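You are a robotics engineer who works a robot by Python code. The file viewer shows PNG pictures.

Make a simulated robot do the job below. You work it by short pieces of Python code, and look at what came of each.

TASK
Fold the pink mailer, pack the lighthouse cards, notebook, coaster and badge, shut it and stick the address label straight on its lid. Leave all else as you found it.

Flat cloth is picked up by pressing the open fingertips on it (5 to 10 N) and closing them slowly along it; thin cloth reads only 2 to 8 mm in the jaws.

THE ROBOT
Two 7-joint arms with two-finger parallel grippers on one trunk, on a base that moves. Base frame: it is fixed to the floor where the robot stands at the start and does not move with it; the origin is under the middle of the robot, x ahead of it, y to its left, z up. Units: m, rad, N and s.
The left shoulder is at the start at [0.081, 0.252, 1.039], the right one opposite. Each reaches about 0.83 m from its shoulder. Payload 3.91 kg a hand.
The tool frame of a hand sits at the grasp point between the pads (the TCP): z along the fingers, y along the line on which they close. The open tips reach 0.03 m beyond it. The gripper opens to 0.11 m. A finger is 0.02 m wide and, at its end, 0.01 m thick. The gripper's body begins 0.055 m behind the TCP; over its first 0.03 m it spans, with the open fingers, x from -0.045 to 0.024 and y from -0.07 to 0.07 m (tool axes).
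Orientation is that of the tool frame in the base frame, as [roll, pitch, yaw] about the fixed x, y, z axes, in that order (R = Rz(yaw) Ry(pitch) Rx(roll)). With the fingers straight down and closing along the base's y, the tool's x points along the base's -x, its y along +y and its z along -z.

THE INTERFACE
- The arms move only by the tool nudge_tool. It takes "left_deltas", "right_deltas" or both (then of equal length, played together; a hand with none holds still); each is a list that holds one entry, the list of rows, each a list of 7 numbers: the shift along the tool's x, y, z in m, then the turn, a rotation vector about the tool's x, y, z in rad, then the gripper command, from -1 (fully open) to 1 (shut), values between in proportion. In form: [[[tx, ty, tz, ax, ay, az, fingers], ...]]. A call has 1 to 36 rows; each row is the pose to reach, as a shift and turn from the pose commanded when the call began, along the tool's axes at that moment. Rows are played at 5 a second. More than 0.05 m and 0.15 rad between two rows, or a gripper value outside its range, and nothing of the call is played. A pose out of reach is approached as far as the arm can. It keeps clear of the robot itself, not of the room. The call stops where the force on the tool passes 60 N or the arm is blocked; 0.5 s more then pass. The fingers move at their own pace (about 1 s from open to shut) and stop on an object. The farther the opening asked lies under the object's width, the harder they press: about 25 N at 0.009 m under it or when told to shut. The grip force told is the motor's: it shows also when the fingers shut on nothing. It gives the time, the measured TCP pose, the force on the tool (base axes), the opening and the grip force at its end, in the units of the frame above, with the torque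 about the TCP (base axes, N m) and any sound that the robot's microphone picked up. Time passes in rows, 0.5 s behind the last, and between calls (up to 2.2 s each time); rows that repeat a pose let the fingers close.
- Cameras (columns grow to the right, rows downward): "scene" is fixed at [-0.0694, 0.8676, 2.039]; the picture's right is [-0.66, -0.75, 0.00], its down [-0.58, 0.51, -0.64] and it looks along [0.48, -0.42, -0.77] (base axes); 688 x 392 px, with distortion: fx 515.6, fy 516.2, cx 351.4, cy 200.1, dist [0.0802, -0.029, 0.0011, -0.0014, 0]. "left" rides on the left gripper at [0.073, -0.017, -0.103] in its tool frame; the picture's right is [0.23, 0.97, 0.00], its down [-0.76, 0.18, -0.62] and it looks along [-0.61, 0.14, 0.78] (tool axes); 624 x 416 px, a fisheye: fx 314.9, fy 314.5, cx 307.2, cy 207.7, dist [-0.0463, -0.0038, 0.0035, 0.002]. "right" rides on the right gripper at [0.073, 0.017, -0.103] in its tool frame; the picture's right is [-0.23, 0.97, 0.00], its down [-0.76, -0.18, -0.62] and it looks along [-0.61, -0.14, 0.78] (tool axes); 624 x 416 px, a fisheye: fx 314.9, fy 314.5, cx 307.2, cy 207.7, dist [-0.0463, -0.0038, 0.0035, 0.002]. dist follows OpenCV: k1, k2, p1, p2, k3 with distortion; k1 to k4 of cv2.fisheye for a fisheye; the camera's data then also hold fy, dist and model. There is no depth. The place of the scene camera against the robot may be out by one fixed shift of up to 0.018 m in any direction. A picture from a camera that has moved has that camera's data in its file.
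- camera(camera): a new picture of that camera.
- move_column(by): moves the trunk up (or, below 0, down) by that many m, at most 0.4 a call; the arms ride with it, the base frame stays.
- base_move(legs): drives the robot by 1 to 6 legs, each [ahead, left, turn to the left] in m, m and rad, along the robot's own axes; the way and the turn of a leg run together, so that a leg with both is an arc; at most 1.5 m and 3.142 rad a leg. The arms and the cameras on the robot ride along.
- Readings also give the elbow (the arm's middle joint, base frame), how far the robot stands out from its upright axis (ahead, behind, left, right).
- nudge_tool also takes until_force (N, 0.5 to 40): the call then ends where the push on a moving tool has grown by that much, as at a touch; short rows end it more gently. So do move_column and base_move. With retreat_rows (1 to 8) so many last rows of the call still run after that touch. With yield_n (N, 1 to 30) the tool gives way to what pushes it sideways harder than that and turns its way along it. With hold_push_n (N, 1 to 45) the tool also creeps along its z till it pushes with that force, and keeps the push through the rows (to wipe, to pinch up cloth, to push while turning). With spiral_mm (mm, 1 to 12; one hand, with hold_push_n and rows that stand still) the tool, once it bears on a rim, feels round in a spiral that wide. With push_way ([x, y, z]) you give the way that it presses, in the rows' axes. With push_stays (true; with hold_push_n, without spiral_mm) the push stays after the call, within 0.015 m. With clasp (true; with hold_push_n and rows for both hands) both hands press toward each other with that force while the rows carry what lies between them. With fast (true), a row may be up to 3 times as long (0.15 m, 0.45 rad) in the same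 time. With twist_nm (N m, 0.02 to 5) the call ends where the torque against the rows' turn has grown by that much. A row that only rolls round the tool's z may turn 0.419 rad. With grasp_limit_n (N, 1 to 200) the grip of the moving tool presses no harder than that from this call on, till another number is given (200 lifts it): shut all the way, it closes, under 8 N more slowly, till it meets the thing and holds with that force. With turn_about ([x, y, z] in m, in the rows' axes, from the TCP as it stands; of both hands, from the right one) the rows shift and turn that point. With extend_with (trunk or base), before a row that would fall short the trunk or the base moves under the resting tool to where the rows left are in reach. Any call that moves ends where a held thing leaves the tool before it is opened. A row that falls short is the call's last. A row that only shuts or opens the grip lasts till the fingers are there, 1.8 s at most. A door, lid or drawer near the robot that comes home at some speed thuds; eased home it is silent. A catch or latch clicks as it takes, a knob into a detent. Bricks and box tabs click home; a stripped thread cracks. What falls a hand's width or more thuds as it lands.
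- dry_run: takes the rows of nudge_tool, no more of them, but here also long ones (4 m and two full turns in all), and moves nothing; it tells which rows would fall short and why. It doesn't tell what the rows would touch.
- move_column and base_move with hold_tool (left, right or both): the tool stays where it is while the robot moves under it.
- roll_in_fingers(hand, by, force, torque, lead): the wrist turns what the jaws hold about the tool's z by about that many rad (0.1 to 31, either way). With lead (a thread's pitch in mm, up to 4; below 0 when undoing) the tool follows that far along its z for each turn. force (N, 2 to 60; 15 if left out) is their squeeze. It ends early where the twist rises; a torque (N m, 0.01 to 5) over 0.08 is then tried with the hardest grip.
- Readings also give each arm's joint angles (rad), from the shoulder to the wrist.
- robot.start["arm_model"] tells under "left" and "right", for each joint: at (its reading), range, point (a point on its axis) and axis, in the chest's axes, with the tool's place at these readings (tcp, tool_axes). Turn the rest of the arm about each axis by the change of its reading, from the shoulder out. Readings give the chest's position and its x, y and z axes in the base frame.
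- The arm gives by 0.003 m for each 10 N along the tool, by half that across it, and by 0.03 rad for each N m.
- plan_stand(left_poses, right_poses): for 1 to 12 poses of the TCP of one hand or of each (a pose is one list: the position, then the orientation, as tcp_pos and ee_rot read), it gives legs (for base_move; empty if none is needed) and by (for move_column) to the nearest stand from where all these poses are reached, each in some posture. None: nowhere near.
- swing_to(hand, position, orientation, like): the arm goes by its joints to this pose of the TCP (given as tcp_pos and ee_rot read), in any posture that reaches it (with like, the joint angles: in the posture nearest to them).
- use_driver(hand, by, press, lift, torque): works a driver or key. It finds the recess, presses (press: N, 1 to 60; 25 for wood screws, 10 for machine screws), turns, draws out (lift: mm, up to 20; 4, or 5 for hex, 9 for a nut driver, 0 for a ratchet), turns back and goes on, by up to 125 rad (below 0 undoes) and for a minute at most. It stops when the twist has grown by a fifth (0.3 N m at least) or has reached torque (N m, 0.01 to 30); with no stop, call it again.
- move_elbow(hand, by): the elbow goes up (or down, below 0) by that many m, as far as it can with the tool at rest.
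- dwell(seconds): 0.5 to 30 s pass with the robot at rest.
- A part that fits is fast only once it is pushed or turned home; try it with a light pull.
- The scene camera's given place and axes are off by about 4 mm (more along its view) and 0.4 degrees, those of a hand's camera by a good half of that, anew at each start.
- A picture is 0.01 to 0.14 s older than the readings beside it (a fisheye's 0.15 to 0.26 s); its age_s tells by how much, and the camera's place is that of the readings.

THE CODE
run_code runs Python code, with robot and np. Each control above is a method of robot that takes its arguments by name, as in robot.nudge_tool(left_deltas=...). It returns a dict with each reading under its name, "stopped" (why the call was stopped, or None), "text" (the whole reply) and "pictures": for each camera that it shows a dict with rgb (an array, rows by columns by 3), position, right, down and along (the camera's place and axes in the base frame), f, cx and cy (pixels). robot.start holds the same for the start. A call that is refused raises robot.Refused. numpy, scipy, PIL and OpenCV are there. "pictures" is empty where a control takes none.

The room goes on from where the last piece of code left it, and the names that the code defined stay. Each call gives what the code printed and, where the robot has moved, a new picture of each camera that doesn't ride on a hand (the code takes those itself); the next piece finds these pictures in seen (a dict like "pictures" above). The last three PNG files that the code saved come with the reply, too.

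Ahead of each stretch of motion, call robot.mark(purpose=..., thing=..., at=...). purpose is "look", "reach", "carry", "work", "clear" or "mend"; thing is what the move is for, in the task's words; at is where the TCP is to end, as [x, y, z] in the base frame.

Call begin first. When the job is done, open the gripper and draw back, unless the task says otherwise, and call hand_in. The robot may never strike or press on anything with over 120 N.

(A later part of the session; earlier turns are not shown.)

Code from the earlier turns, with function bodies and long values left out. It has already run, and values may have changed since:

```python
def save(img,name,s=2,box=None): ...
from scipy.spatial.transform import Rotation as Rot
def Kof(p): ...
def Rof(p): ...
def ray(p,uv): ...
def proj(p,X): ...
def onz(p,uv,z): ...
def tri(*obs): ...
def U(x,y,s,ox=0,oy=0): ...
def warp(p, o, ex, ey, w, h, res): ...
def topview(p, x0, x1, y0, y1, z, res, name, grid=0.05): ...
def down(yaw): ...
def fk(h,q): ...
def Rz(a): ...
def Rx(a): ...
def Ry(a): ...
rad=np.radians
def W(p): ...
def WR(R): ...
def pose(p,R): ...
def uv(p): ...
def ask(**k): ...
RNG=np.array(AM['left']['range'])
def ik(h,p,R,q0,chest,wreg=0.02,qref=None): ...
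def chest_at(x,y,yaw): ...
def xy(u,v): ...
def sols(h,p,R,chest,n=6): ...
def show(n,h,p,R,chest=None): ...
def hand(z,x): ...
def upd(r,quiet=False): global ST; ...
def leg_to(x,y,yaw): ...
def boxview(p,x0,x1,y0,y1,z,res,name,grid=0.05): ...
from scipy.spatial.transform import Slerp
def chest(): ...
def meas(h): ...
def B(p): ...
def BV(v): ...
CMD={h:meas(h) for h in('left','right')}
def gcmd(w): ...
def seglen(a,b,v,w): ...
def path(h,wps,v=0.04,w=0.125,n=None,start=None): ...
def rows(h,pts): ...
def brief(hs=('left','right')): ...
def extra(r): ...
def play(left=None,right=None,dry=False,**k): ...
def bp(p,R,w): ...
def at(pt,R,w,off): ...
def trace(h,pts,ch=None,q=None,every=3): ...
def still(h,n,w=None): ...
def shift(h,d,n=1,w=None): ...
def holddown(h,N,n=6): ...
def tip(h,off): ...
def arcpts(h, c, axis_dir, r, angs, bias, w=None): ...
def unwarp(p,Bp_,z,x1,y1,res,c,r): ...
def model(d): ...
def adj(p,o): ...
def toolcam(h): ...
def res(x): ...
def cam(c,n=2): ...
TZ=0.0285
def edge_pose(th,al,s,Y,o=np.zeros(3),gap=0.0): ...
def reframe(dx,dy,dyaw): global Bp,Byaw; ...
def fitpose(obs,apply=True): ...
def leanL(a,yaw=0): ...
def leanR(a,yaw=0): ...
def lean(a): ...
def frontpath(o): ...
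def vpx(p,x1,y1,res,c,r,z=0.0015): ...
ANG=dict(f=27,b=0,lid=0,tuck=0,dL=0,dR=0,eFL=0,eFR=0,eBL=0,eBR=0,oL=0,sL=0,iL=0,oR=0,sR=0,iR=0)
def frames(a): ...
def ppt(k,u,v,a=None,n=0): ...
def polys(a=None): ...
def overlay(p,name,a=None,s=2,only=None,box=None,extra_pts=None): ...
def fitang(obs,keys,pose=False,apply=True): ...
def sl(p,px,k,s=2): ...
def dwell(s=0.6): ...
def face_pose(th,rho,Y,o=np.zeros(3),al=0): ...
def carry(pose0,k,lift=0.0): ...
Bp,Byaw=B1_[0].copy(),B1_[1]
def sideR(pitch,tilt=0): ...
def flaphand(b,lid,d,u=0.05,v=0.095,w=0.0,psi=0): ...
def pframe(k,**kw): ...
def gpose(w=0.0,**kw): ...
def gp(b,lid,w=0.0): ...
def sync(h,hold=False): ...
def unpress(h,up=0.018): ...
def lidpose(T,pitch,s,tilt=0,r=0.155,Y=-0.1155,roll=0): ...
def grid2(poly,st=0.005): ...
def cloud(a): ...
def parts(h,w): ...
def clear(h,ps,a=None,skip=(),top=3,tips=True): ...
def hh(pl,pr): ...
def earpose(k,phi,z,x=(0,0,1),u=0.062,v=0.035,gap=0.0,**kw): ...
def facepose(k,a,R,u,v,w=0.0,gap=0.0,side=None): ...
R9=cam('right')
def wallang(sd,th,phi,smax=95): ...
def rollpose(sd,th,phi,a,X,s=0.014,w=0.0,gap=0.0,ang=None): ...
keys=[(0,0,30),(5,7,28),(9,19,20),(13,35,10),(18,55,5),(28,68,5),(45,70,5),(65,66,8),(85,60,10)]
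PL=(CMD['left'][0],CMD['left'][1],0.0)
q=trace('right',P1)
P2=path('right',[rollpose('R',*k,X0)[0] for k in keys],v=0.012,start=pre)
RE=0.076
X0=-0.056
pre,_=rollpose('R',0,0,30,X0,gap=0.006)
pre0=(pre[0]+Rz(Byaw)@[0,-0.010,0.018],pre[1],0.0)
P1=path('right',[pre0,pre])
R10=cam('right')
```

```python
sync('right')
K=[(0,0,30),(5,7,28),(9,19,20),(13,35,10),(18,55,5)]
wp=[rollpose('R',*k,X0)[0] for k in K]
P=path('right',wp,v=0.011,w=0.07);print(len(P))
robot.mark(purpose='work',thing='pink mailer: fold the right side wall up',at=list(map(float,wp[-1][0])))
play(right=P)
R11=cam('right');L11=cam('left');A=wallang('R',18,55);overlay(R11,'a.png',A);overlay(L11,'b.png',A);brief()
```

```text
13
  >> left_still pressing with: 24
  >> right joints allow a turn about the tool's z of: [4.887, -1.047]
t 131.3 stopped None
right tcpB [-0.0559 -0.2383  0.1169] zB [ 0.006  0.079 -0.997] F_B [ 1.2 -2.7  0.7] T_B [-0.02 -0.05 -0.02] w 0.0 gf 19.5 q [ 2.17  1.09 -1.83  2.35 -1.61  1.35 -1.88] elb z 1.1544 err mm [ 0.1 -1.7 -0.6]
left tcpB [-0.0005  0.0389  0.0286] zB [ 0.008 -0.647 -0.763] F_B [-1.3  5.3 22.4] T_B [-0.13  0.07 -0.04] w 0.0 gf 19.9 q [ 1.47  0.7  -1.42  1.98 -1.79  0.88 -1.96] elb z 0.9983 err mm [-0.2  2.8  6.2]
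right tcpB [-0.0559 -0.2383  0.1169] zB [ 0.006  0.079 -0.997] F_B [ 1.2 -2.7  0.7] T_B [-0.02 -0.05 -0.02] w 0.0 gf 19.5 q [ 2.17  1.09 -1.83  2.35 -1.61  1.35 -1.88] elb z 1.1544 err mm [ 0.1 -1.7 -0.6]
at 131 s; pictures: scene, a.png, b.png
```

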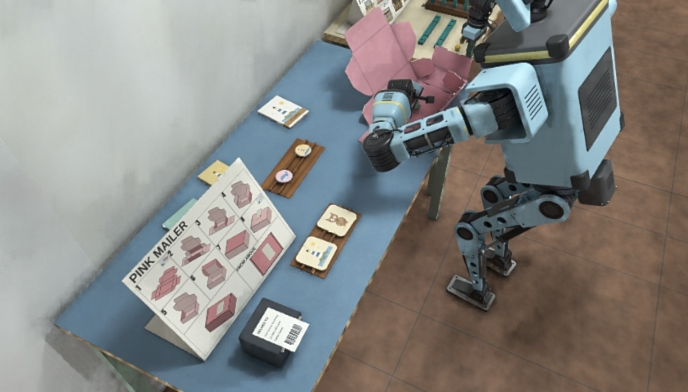

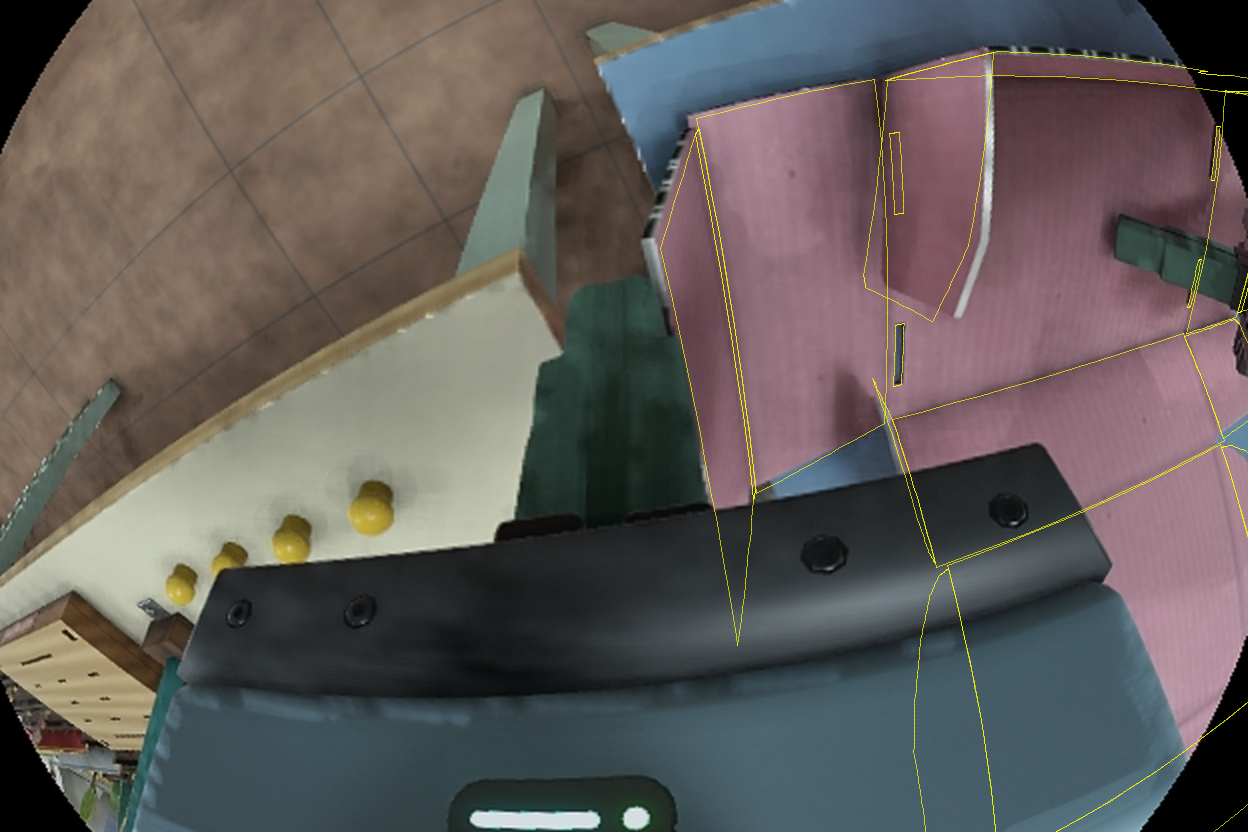

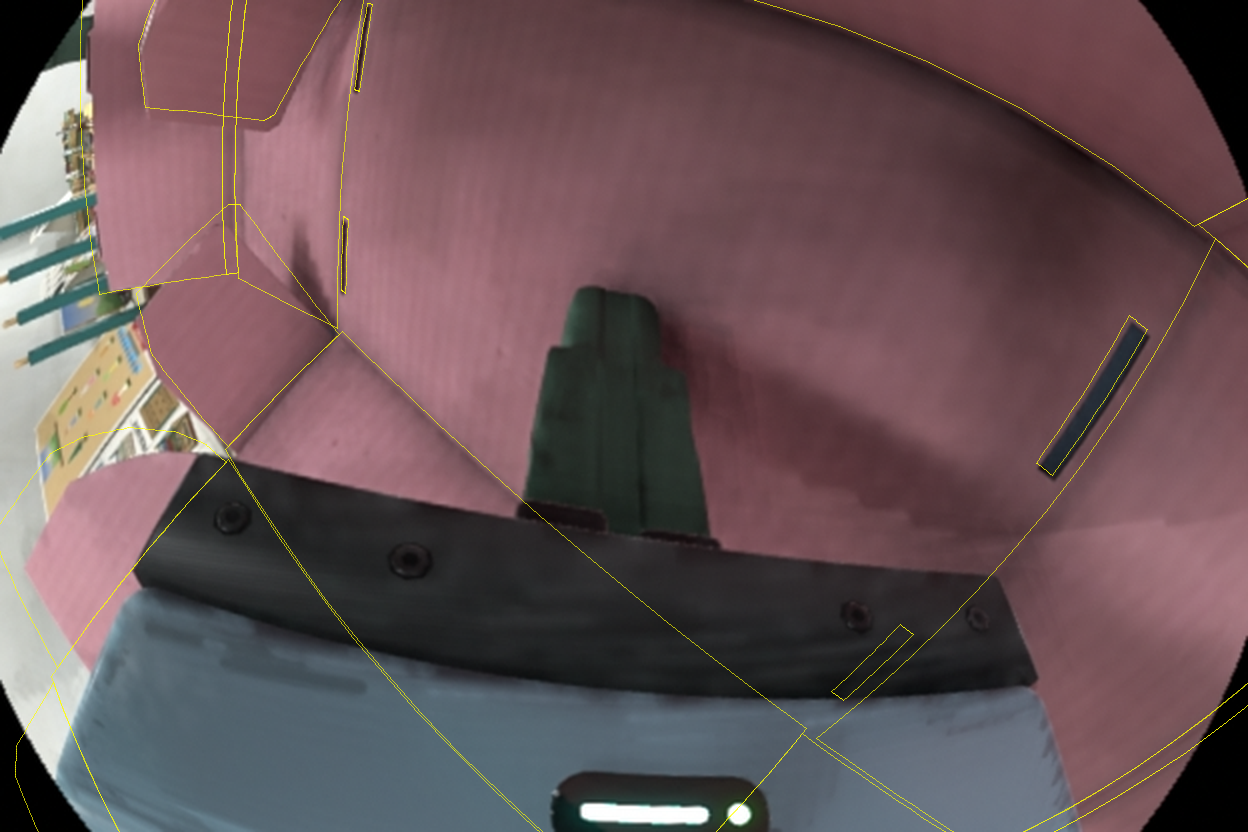

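```python
ANG.update(wallang('R',18,55))
save(R11['rgb'],'a.png',6,(300,10,520,180));save(L11['rgb'],'b.png',5,(20,0,200,240))
fitang([(R11,U(958,317,2),'eFR',0.0805,0.0595),(R11,U(985,240,2),'eFR',0.056,0.0715),(R11,U(990,52,2),'f',0.077,-0.1215),(R11,U(688,118,2),'oR',0.0777,-0.084),(R11,U(649,240,2),'iR',0.0735,-0.0775),(L11,U(108,290,2),'iR',0.0735,0.0775)],['eFR','f','oR','sR','iR'])
```

```text
pose mm,deg [ 0. -0.  0.] {'eFR': np.float64(75.6), 'f': np.float64(71.7), 'oR': np.float64(14.8), 'sR': np.float64(57.2), 'iR': np.float64(-0.0)} res px [-0.6  2.   0.4  1.5  3.1 -3.4  1.2 -0.4  0.1 -0.4  0.6 -0.3]
at 131 s; pictures: a.png, b.png
```

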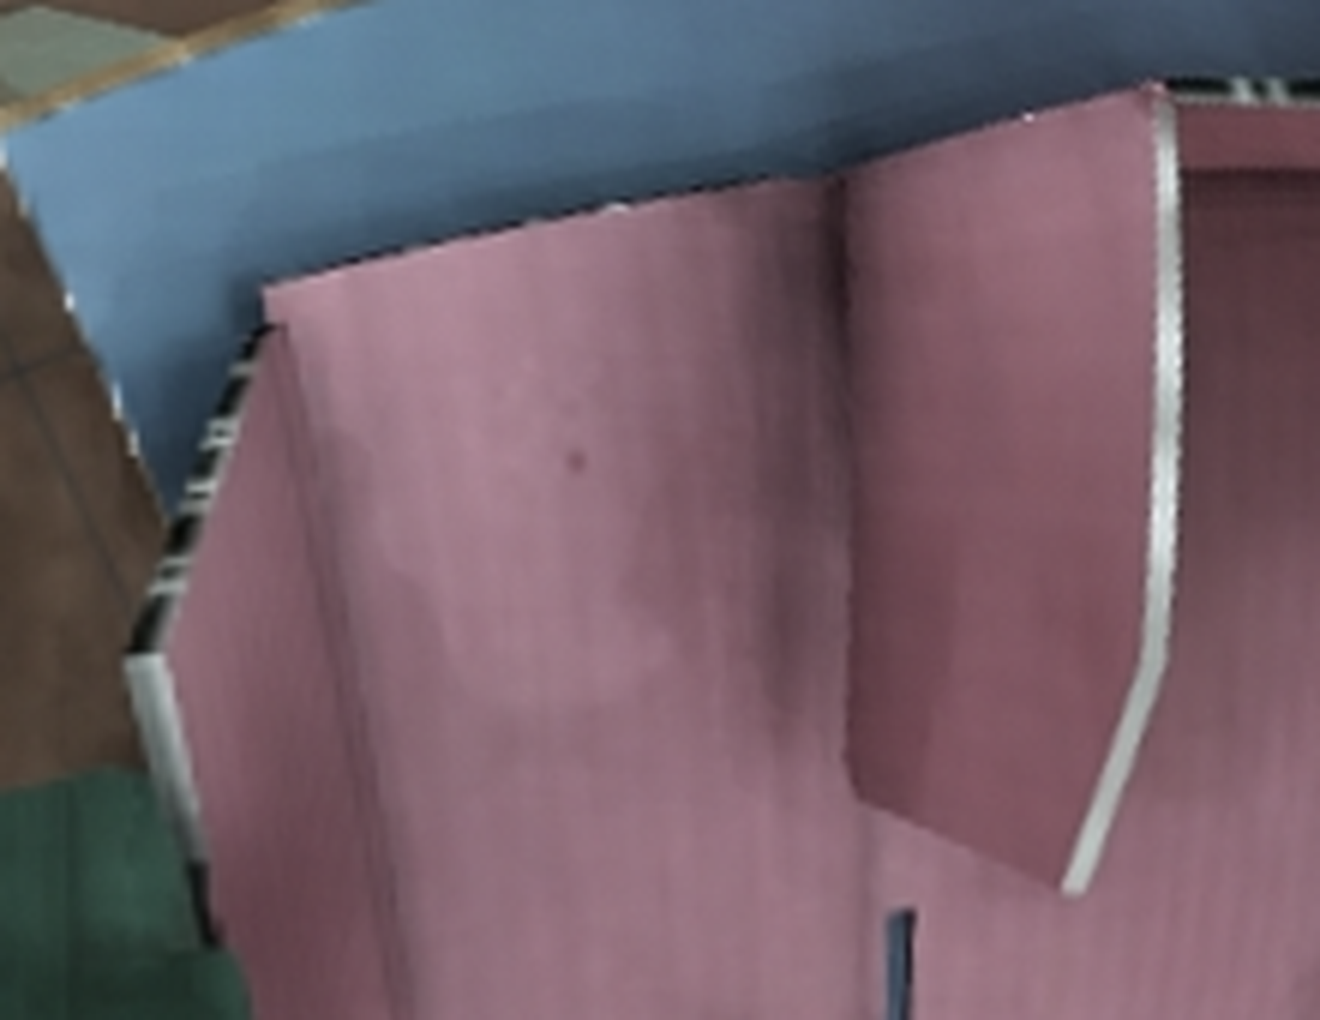

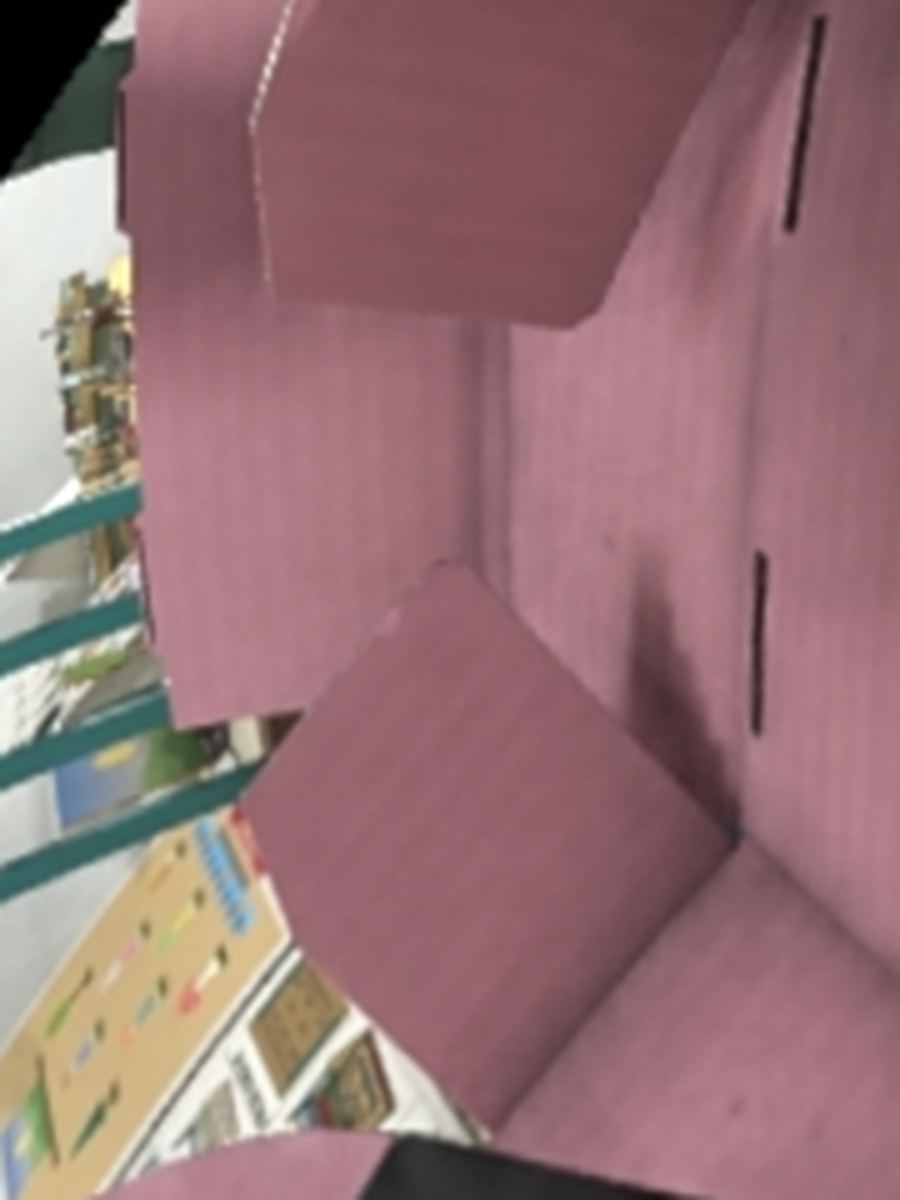

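```python
def wallang(sd,th,phi):
    return dict(ANG,**{'o'+sd:th,'s'+sd:phi*0.55,'i'+sd:phi*0.45})
ps,A=rollpose('R',15,58,5,X0,s=0.011);print(B(ps[0]),B(CMD['right'][0]))
K=[(24,66,5),(45,68,5),(66,66,6),(88,65,8)]
wp=[rollpose('R',*k,X0,s=0.011)[0] for k in K]
for k,p in zip(K,wp): print(k,B(p[0]),hh(PL,p))
P=path('right',wp,v=0.014,w=0.07);print(len(P))
robot.mark(purpose='work',thing='pink mailer: fold the right side wall up',at=list(map(float,wp[-1][0])))
play(right=P)
R12=cam('right');L12=cam('left');A=wallang('R',88,65);ANG.update(A);overlay(R12,'a.png');overlay(L12,'b.png');brief()
```

```text
[-0.056  -0.2401  0.1153] [-0.056  -0.2365  0.1175]
(24, 66, 5) [-0.056  -0.2137  0.1313] hands body/body 186
(45, 68, 5) [-0.056  -0.1697  0.1507] hands body/body 160
(66, 66, 6) [-0.056  -0.1262  0.1553] hands body/body 131
(88, 65, 8) [-0.056  -0.0811  0.142 ] hands body/fin+ 88
12
  >> left_still pressing with: 24
  >> right joints allow a turn about the tool's z of: [4.538, -1.396]
t 134.2 stopped None
right tcpB [-0.0562 -0.0803  0.1418] zB [ 0.007  0.14  -0.99 ] F_B [-0.5 -0.4  3.2] T_B [0.03 0.05 0.03] w 0.0 gf 19.9 q [ 2.18  0.59 -1.74  2.24 -1.55  1.29 -1.5 ] elb z 1.1751 err mm [-0.2  0.8 -0.2]
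left tcpB [-0.0005  0.0388  0.0286] zB [ 0.009 -0.647 -0.763] F_B [-1.5  5.9 23.7] T_B [-0.14  0.   -0.02] w 0.0 gf 19.2 q [ 1.48  0.7  -1.41  1.99 -1.8   0.88 -1.96] elb z 0.9983 err mm [-0.2  2.7  6.2]
right tcpB [-0.0562 -0.0803  0.1418] zB [ 0.007  0.14  -0.99 ] F_B [-0.5 -0.4  3.2] T_B [0.03 0.05 0.03] w 0.0 gf 19.9 q [ 2.18  0.59 -1.74  2.24 -1.55  1.29 -1.5 ] elb z 1.1751 err mm [-0.2  0.8 -0.2]
at 134 s; pictures: scene, a.png, b.png
```

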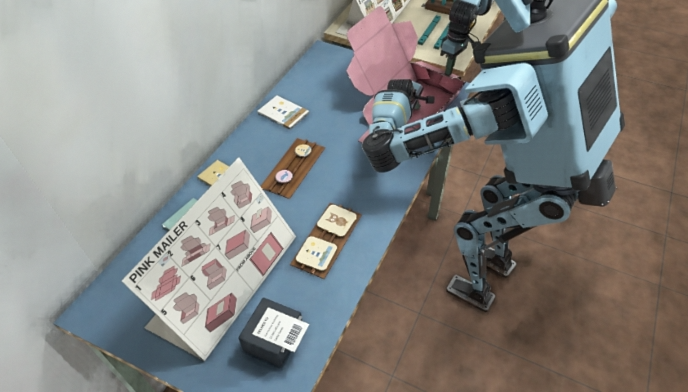

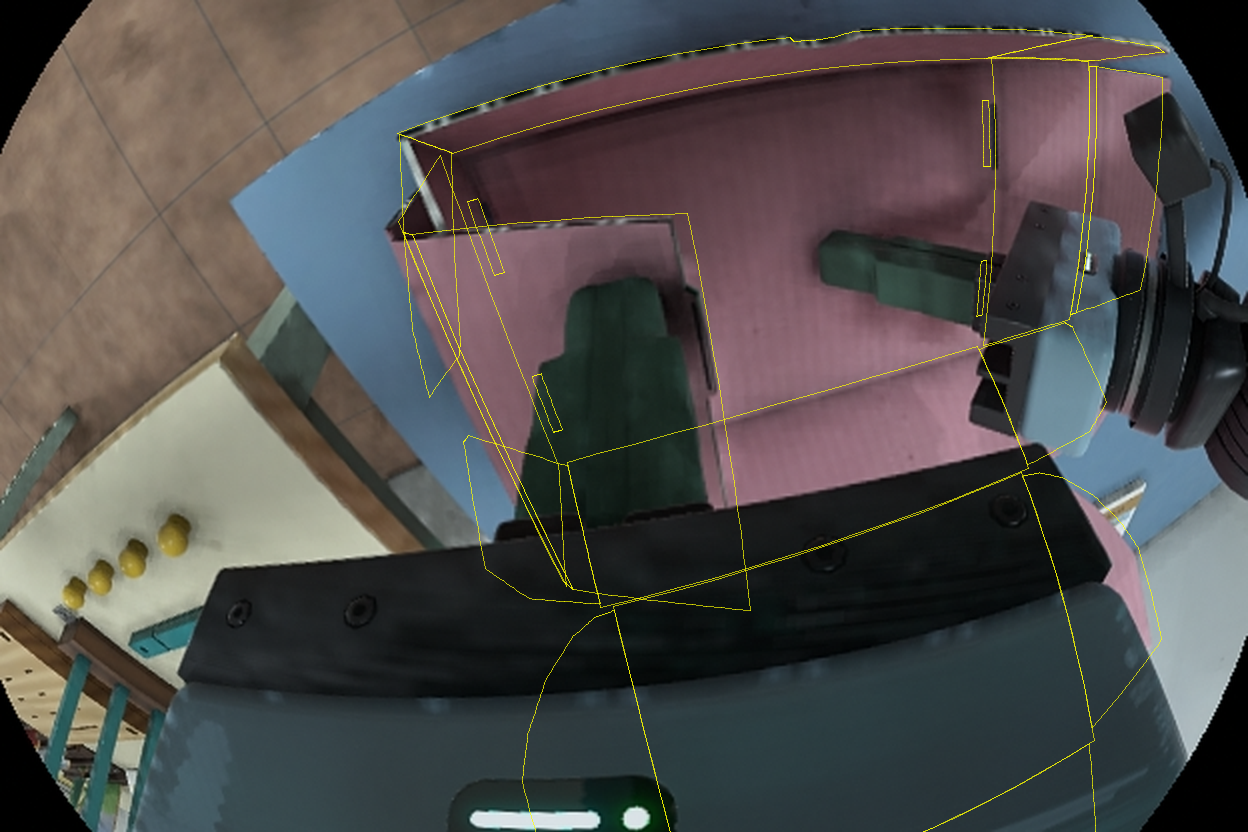

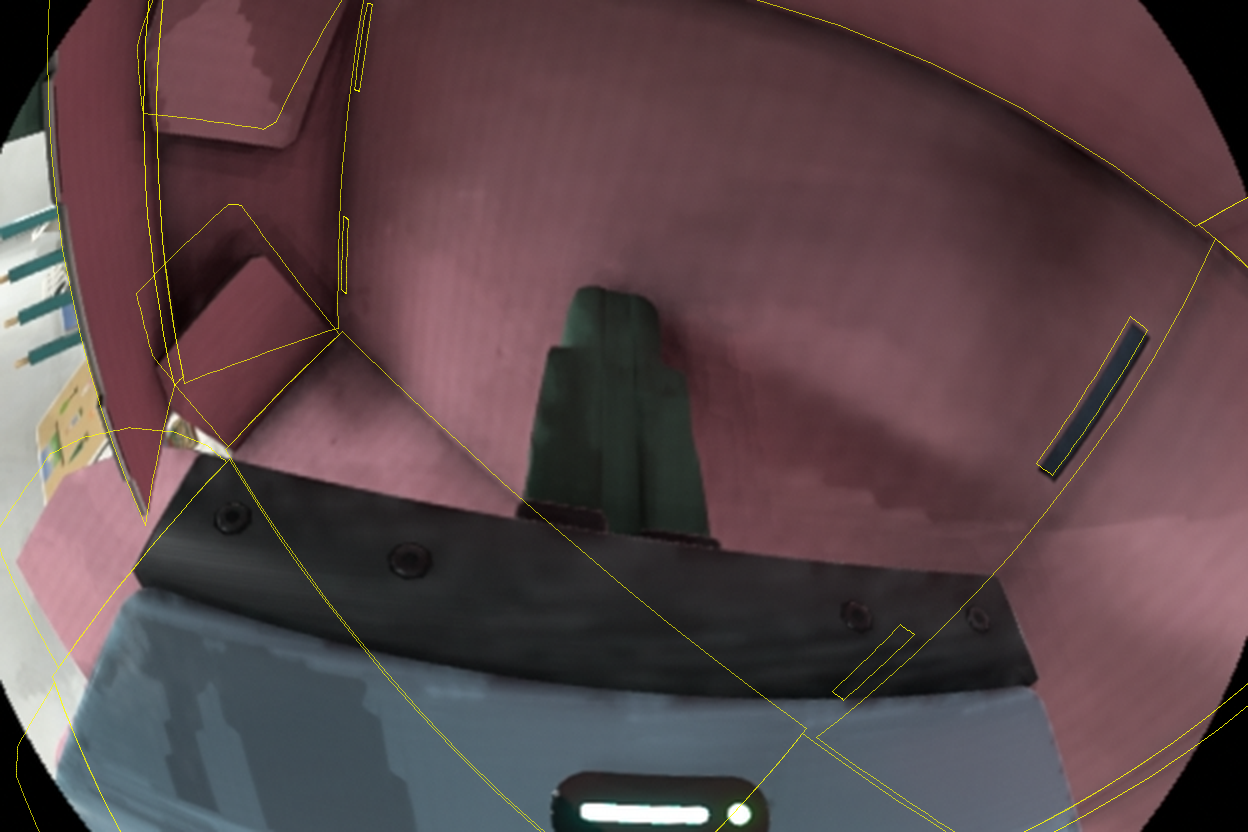

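```python
save(R12['rgb'],'a.png',6,(170,40,390,210));save(L12['rgb'],'b.png',4.5,(0,0,200,300))
S12=cam('scene');save(S12['rgb'],'c.png',7,(335,0,490,130))
```

```text
at 134 s; pictures: a.png, b.png, c.png
```

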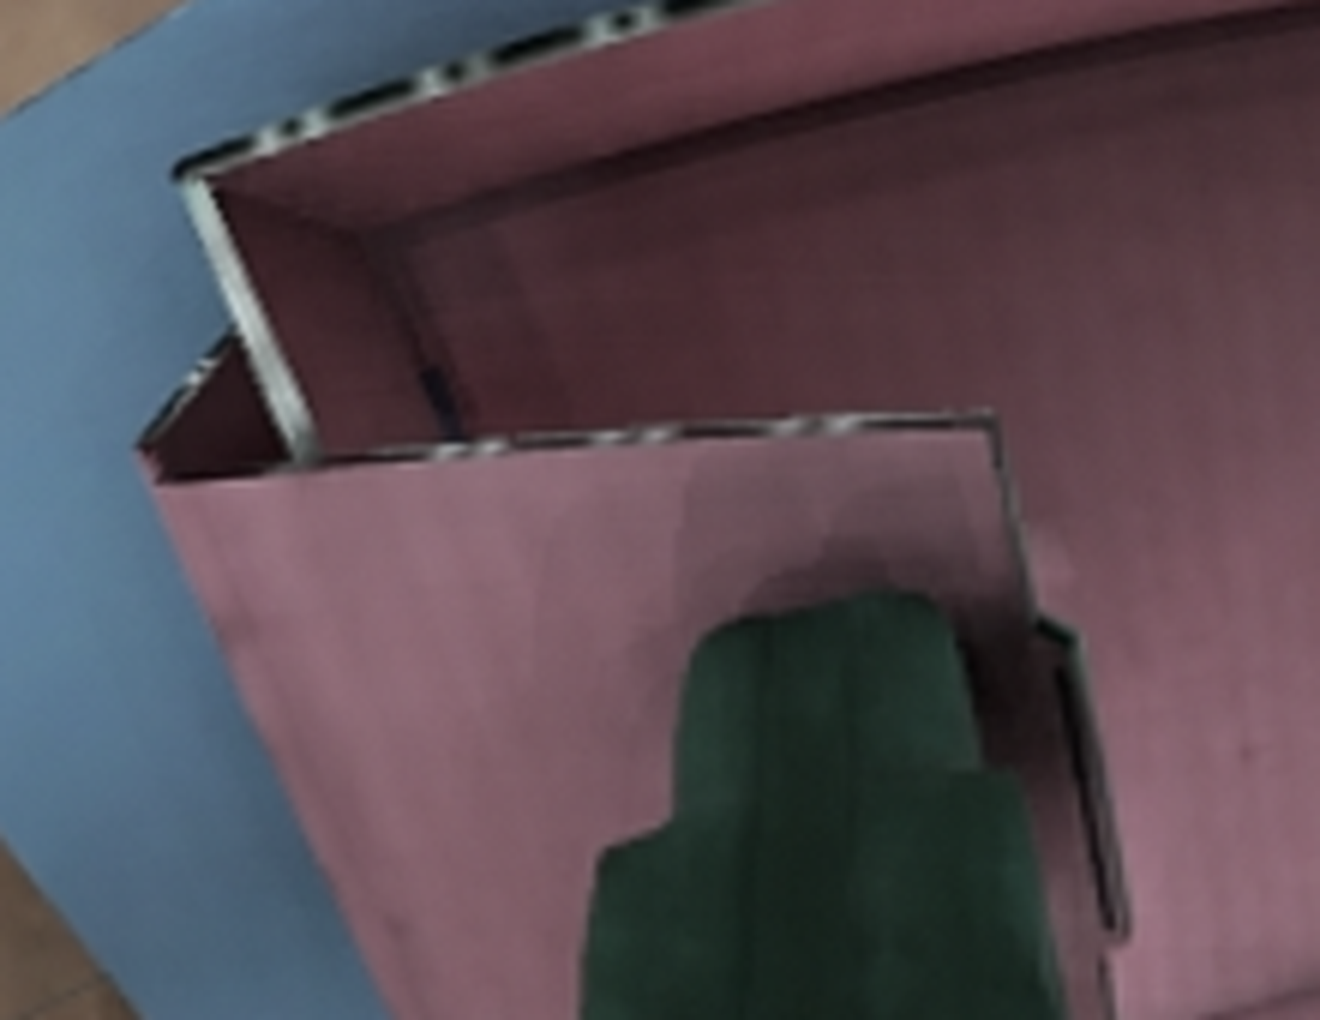

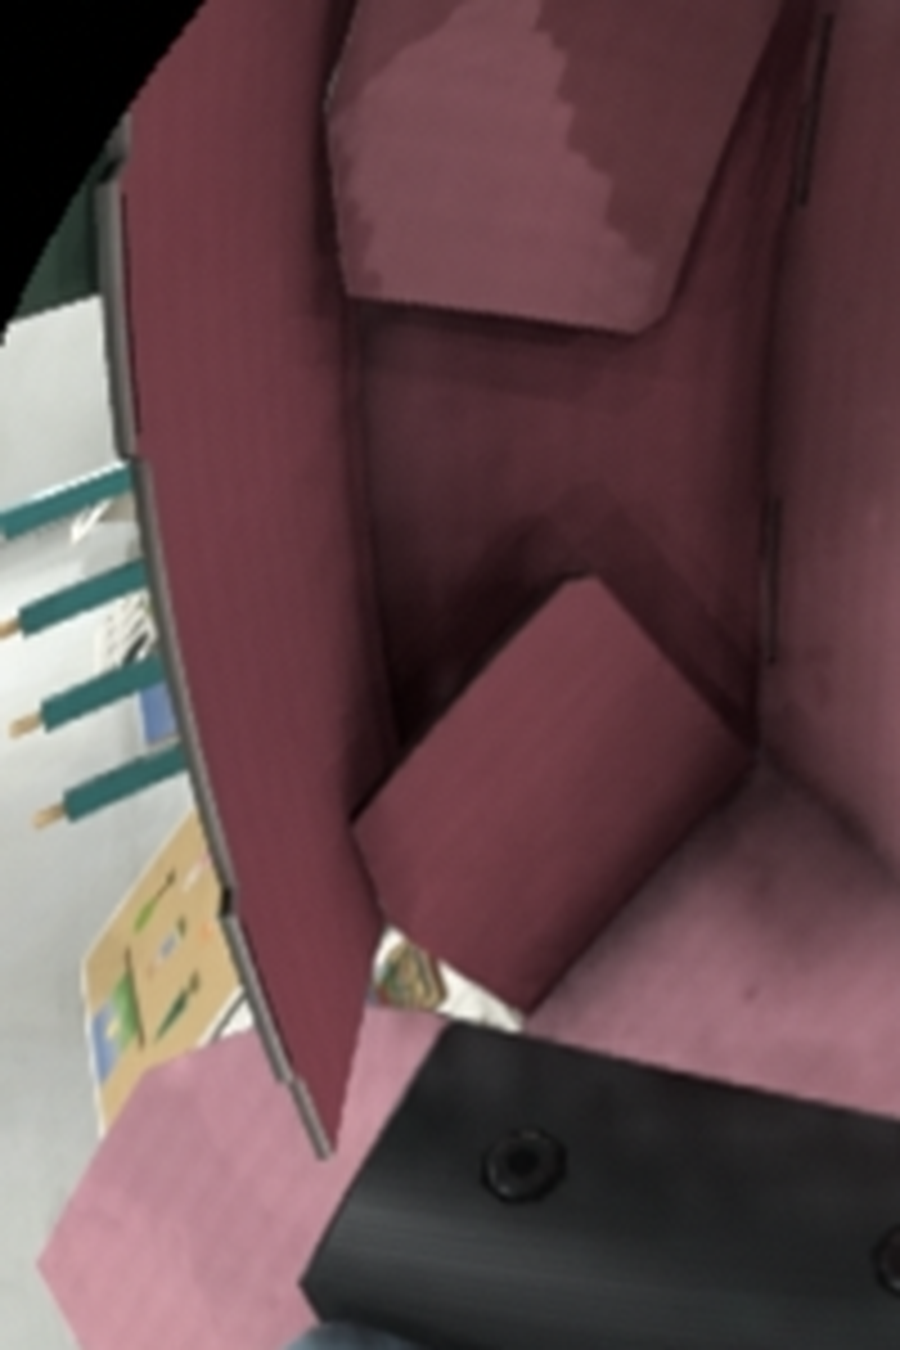

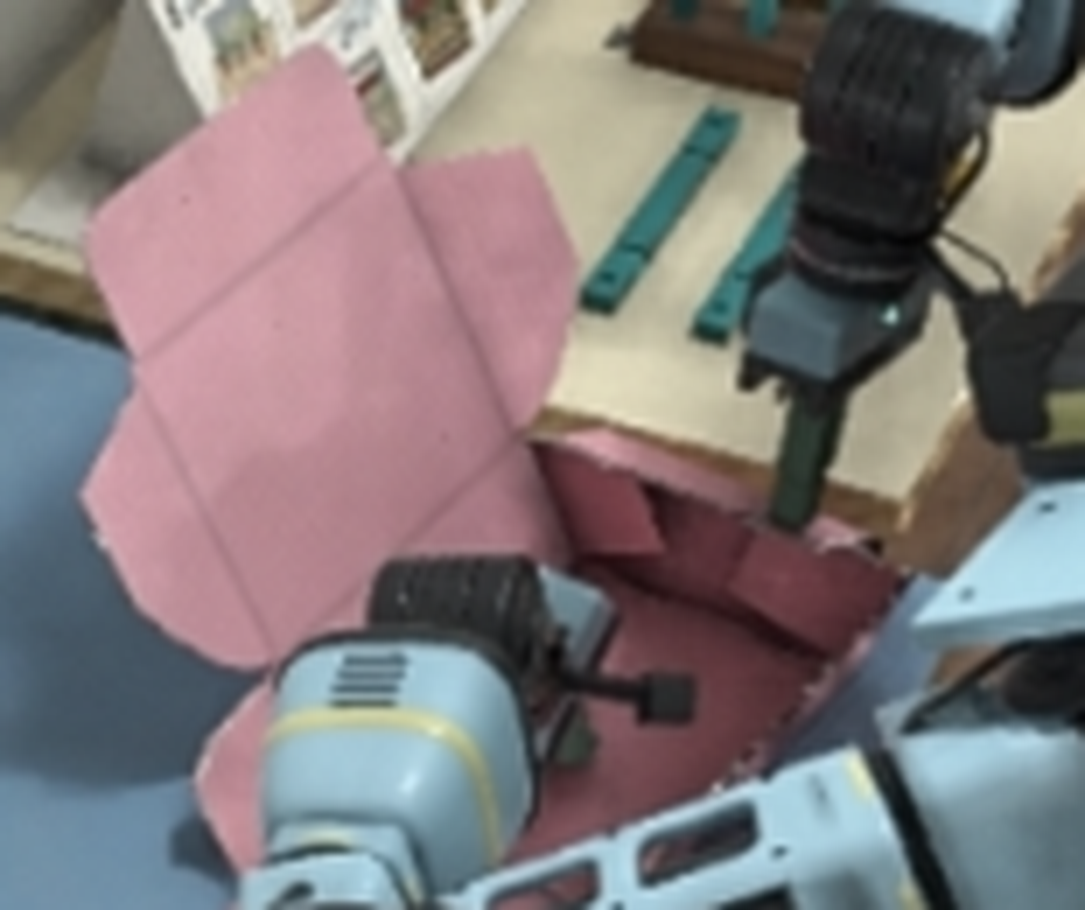

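```python
uR=lambda x,y:U(x,y,6,170,40); uL=lambda x,y:U(x,y,4.5,0,0); uS=lambda x,y:U(x,y,7,335,0)
ANG.update(eFR=95,eBR=105)
obs=[(R12,uR(180,175),'f',0.077,-0.1215),(R12,uR(143,447),'oR',0.0777,-0.084),(R12,uR(994,420),'iR',0.0735,-0.0775),(L12,uL(328,1155),'iR',0.0735,0.0775),
(L12,uL(346,292),'eFR',0.0805,0.0595),(L12,uL(327,105),'eFR',0.056,0.0715),(L12,uL(640,335),'eFR',0.0805,0.006),(L12,uL(352,826),'eBR',0.0805,0.0595),(L12,uL(570,577),'eBR',0.0805,0.006),(L12,uL(525,1015),'eBR',0,0.075),(L12,uL(38,1265),'dR',0.068,0.132),
(S12,uS(527,148),'dR',0.068,0.132),(S12,uS(82,497),'dL',0.068,0.132),(S12,uS(135,365),'lid',0.163,0.1135),(S12,uS(392,160),'lid',0.163,-0.1135)]
fitang(obs,['eFR','eBR','f','b','oR','sR','iR','dR','lid'])
overlay(R12,'a.png');overlay(L12,'b.png');overlay(S12,'c.png',s=7,box=(335,0,490,130))
o,e,s_,n=frames(ANG)['iR'];c=tip('right',[0,0.0095,TZ]);print('finger on inner wall u,n',(c-o)@e,(c-o)@n)
for k in('eFR','eBR'):
    for u,v in((0.056,0.0715),(0.0805,0.0595)): print(k,ppt(k,u,v),(ppt(k,u,v)-o)@n)
```

```text
pose mm,deg [ 0. -0.  0.] {'eFR': np.float64(95.3), 'eBR': np.float64(105.1), 'f': np.float64(71.3), 'b': np.float64(55.8), 'oR': np.float64(85.4), 'sR': np.float64(65.7), 'iR': np.float64(-0.0), 'dR': np.float64(47.5), 'lid': np.float64(-0.9)} res px [-1.1 -3.   0.  -1.5 -1.2 -1.6 -0.5  1.2 -0.9  1.2 -1.4  3.   0.5  0.6 -0.5  0.5  0.8 -0.9  1.4  0.6 -0.5 -0.4  0.5 -1.2 -1.2 -0.5 -1.  -0.1 -1.2 -1.2]
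finger on inner wall u,n 0.06815985039392149 -2.5395284043208347e-05
eFR [-0.0534 -0.1163  0.0868] 0.0006509374253970852
eFR [-0.0264 -0.1141  0.0833] 0.0048293584841113575
eBR [ 0.0787 -0.1069  0.0907] 0.001802302606824682
eBR [ 0.0523 -0.1005  0.0941] 0.0019453296612409786
at 134 s; pictures: a.png, b.png, c.png
```

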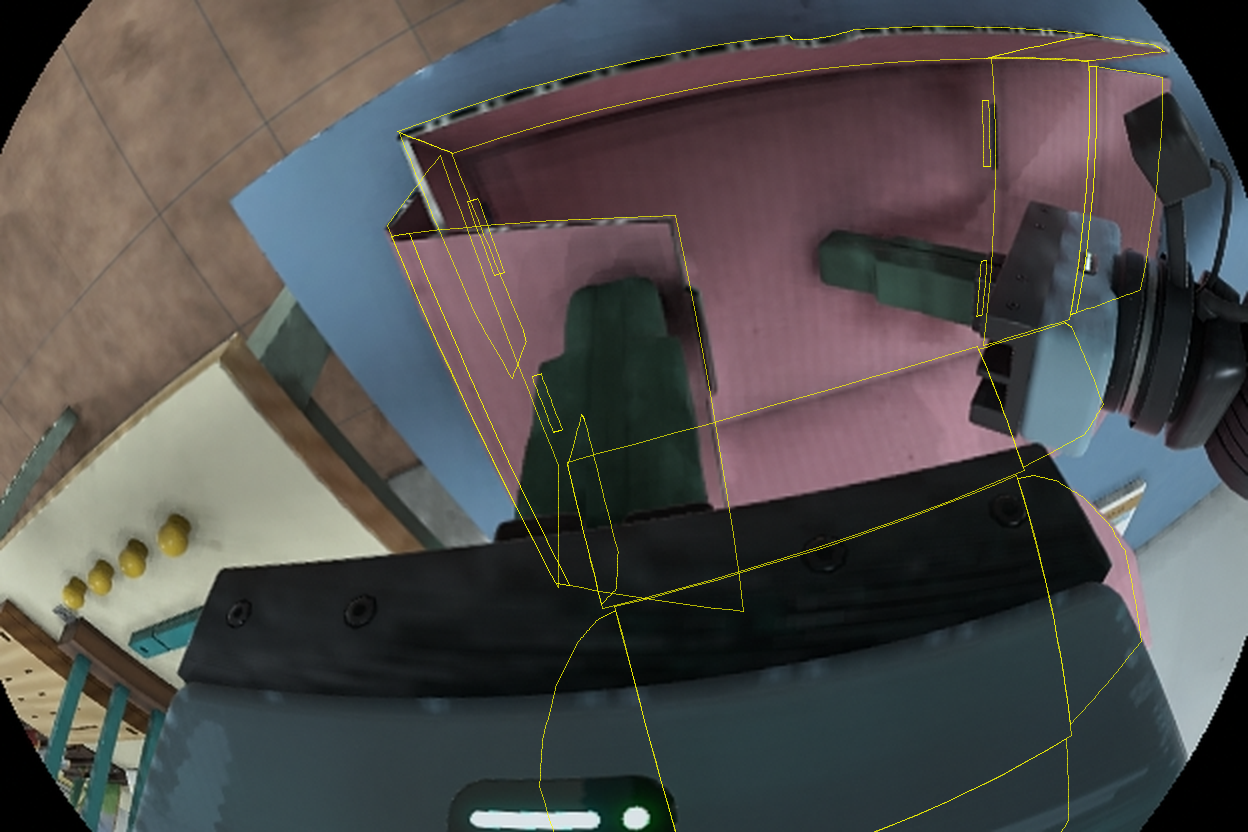

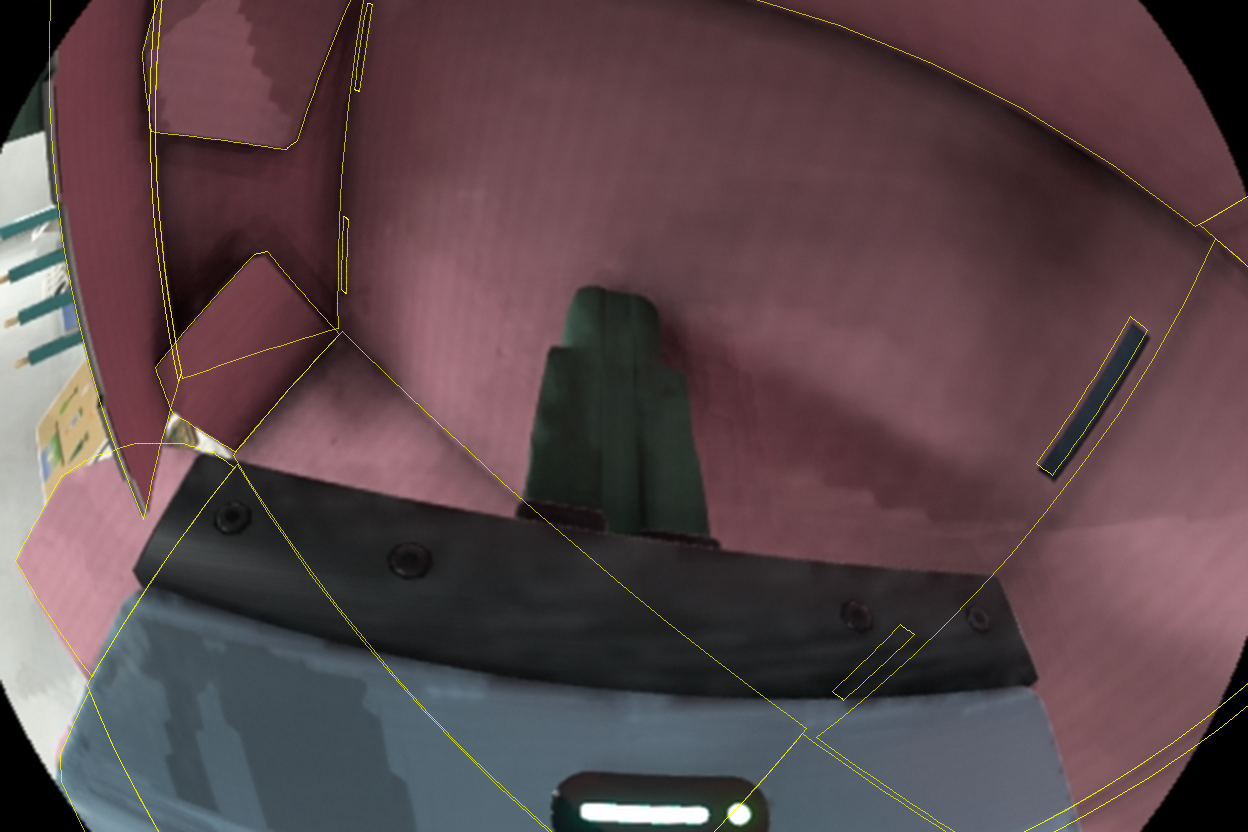

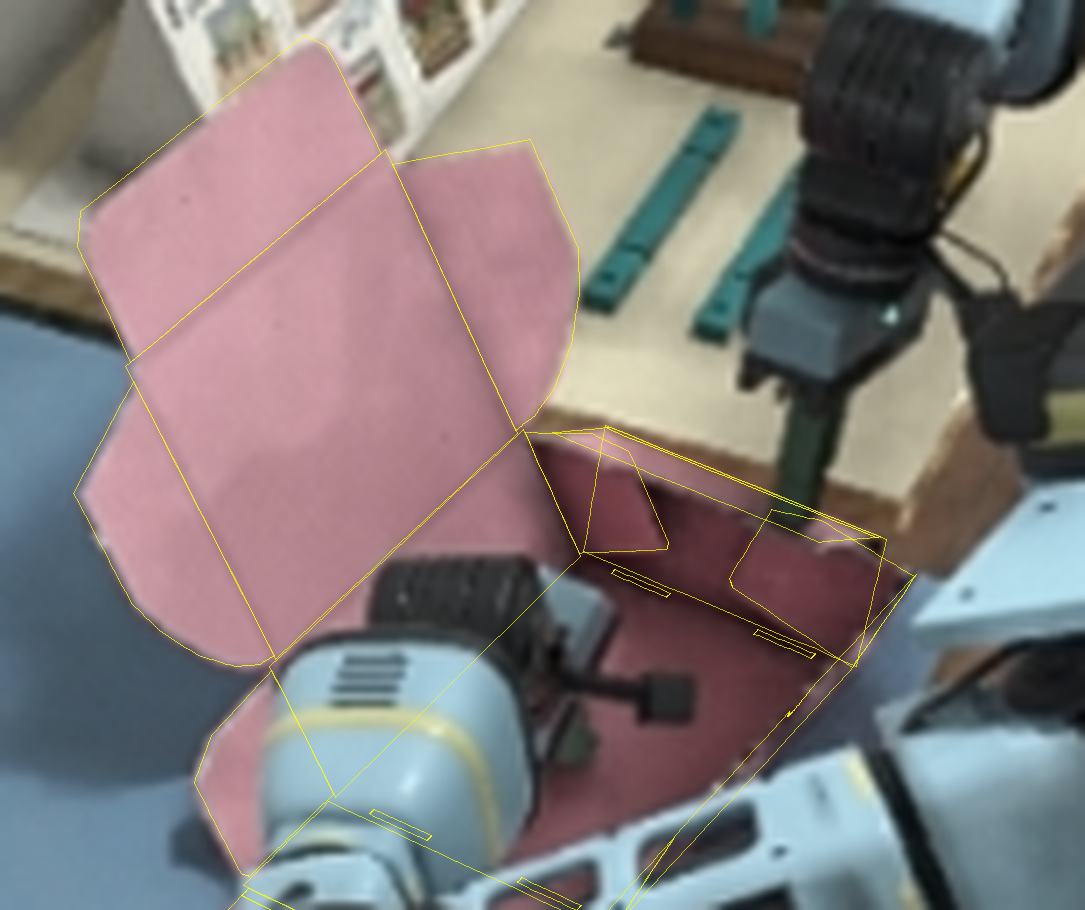

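```python
def tuckL(b,w,Yt=0.085,u=0.028,up=1,tilt=0,dr=0.0,**kw):
    A=dict(ANG,b=b,**kw);o,e,s,n=frames(A)['tuck'];z=-s*np.cos(rad(tilt))-e*np.sin(rad(tilt))
    return bp(o+(u+dr)*e+Yt*s,hand(z,up*e),w),A
PR=(CMD['right'][0],CMD['right'][1],0.0)
for up in(1,-1):
    g,A=tuckL(55.5,0.04,Yt=0.1,up=up);pre,_=tuckL(55.5,0.04,Yt=0.165,up=up)
    p0,R0=meas('left');m1=(W([0.0,0.075,0.09]),R0,0.0)
    Rm=Slerp([0,1],Rot.from_matrix([R0,pre[1]]))(0.6).as_matrix()
    m2=(W([0.08,0.15,0.22]),Rm,0.03)
    P=path('left',[m1,m2,pre,g],start=(p0,R0,0.0));print('up',up,len(P));q=trace('left',P)
    print([clear('left',p,top=1) for p in P[2::2]])
    P2=path('left',[tuckL(b,0.0,Yt=0.1,up=up)[0] for b in(65,78,91)],start=g);trace('left',P2,q=q);print(hh(P2[-1],PR))
```

```text
up 1 23
   0 [ 1.53  0.77 -1.37  2.06 -1.71  0.93 -1.97] err 0.0000 elbowB [-0.13  0.47  0.22]
   3 [ 1.6   0.87 -1.26  2.03 -1.37  1.03 -1.95] err 0.0000 elbowB [-0.14  0.49  0.24]
   6 [ 1.63  0.89 -1.19  1.9  -1.07  1.13 -1.84] err 0.0000 elbowB [-0.14  0.5   0.25]
   9 [ 1.64  0.88 -1.15  1.76 -0.85  1.2  -1.68] err 0.0000 elbowB [-0.14  0.49  0.26]
   12 [ 1.63  0.86 -1.14  1.61 -0.67  1.23 -1.52] err 0.0000 elbowB [-0.13  0.49  0.25]
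   15 [ 1.63  0.79 -1.15  1.38 -0.53  1.27 -1.36] err 0.0000 elbowB [-0.12  0.47  0.25]
   18 [ 1.68  0.62 -1.17  1.   -0.41  1.35 -1.18] err 0.0000 elbowB [-0.08  0.43  0.25]
   21 [ 1.7   0.49 -1.18  0.79 -0.35  1.32 -1.01] err 0.0000 elbowB [-0.06  0.39  0.25]
   22 [ 1.7   0.45 -1.19  0.86 -0.36  1.21 -0.99] err 0.0001 elbowB [-0.06  0.37  0.24]
['tip+/table 81', 'body/eBL 104', 'body/dL 105', 'body/dL 89', 'body/dL 71', 'body/dL 51', 'body/dL 30', 'body/dL 32', 'tip-/dL 13', 'tip-/tuck 32', 'body/dL 3']
   0 [ 1.67  0.56 -1.17  1.11 -0.38  1.09 -1.04] err 0.0002 elbowB [-0.08  0.41  0.24]
   3 [ 1.55  0.81 -1.08  1.65 -0.45  0.83 -1.25] err 0.0000 elbowB [-0.13  0.48  0.23]
   4 [ 1.5   0.87 -1.05  1.8  -0.48  0.77 -1.34] err 0.0000 elbowB [-0.15  0.49  0.23]
hands tip+/body 128
up -1 15
   0 [ 1.52  0.77 -1.38  2.05 -1.72  0.92 -1.96] err 0.0000 elbowB [-0.13  0.46  0.21]
   3 [ 1.56  0.95 -1.23  2.13 -1.48  0.87 -2.26] err 0.0000 elbowB [-0.16  0.51  0.25]
   6 [ 1.5   1.02 -1.04  2.02 -1.13  0.83 -2.8 ] err 0.0000 elbowB [-0.18  0.52  0.25]
   9 [ 1.02  0.53 -0.22  1.76 -1.36  1.36 -2.97] err 0.0619 elbowB [-0.18  0.42  0.1 ]
   10 [ 0.97  0.48 -0.19  1.61 -1.33  1.36 -2.97] err 0.1518 elbowB [-0.19  0.4   0.09]
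   11 [ 1.01  0.42 -0.19  1.51 -1.32  1.36 -2.97] err 0.1961 elbowB [-0.17  0.39  0.09]
   12 [ 1.06  0.39 -0.19  1.48 -1.31  1.35 -2.97] err 0.2161 elbowB [-0.16  0.38  0.1 ]
   13 [ 0.98  0.35 -0.19  1.42 -1.32  1.34 -2.97] err 0.2761 elbowB [-0.18  0.36  0.08]
   14 [ 0.85  0.29 -0.19  1.41 -1.39  1.32 -2.97] err 0.3488 elbowB [-0.21  0.34  0.05]
['body/eBL 85', 'body/dL 93', 'body/dL 88', 'body/dL 69', 'fin+/dL 24', 'tip+/tuck 32', 'cam/dL 7']
   0 [ 0.75  0.37 -0.19  1.58 -1.39  1.24 -2.97] err 0.3684 elbowB [-0.24  0.37  0.04]
   1 [ 0.68  0.39 -0.15  1.73 -1.43  1.22 -2.97] err 0.3716 elbowB [-0.26  0.38  0.04]
   2 [ 0.64  0.4  -0.12  1.87 -1.47  1.22 -2.97] err 0.3639 elbowB [-0.27  0.38  0.04]
   3 [ 2.2   1.1  -1.99  2.09 -2.06 -0.22 -2.47] err 0.1636 elbowB [-0.18  0.54  0.35]
   4 [ 2.39  0.82 -2.26  1.8  -2.51 -0.82 -2.23] err 0.0000 elbowB [-0.12  0.48  0.4 ]
hands tip-/body 128
at 134 s; pictures: none, as the robot has not moved
```

```python
g,A=tuckL(55.5,0.04,Yt=0.103,u=0.036);pre,_=tuckL(55.5,0.04,Yt=0.16,u=0.036)
U0=unpress('left');p0,R0=U0[-1][:2]
Rm=Slerp([0,1],Rot.from_matrix([R0,pre[1]]))
m1=(W([0.015,0.075,0.10]),Rm(0.2).as_matrix(),0.0);m2=(W([0.11,0.145,0.215]),Rm(0.7).as_matrix(),0.03)
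P=U0+path('left',[m1,m2,pre,g],start=U0[-1],w=0.135);print(len(P),[clear('left',p,top=1) for p in P[2::2]])
robot.mark(purpose='reach',thing='pink mailer: lid, to stand the back wall up',at=list(map(float,g[0])))
play(left=P);brief(['right'])
L13=cam('left');R13=cam('right');overlay(L13,'a.png');overlay(R13,'b.png')
```

```text
21 ['tip+/table 34', 'tip+/table 64', 'body/lid 73', 'body/dL 59', 'body/dL 43', 'body/dL 26', 'body/dL 15', 'fin-/dL 18', 'tip-/tuck 26', 'body/dL 12']
  >> left joints allow a turn about the tool's z of: [2.269, -4.363]
t 139.0 stopped None
left tcpB [0.2423 0.104  0.2253] zB [ 0.001 -1.    -0.017] F_B [-0.1  0.2 -0.2] T_B [0.   0.   0.02] w 0.04 gf 0.1 q [ 1.69  0.44 -1.15  0.84 -0.42  1.23 -0.95] elb z 1.0458 err mm [-0.2  1.  -2.3]
right tcpB [-0.0549 -0.0802  0.1414] zB [ 0.006  0.141 -0.99 ] F_B [ 0.2 -0.6  1.8] T_B [0.03 0.01 0.03] w 0.0 gf 19.9 q [ 2.17  0.59 -1.74  2.24 -1.56  1.28 -1.5 ] elb z 1.1756 err mm [ 1.1  0.9 -0.6]
at 139 s; pictures: scene, a.png, b.png
```

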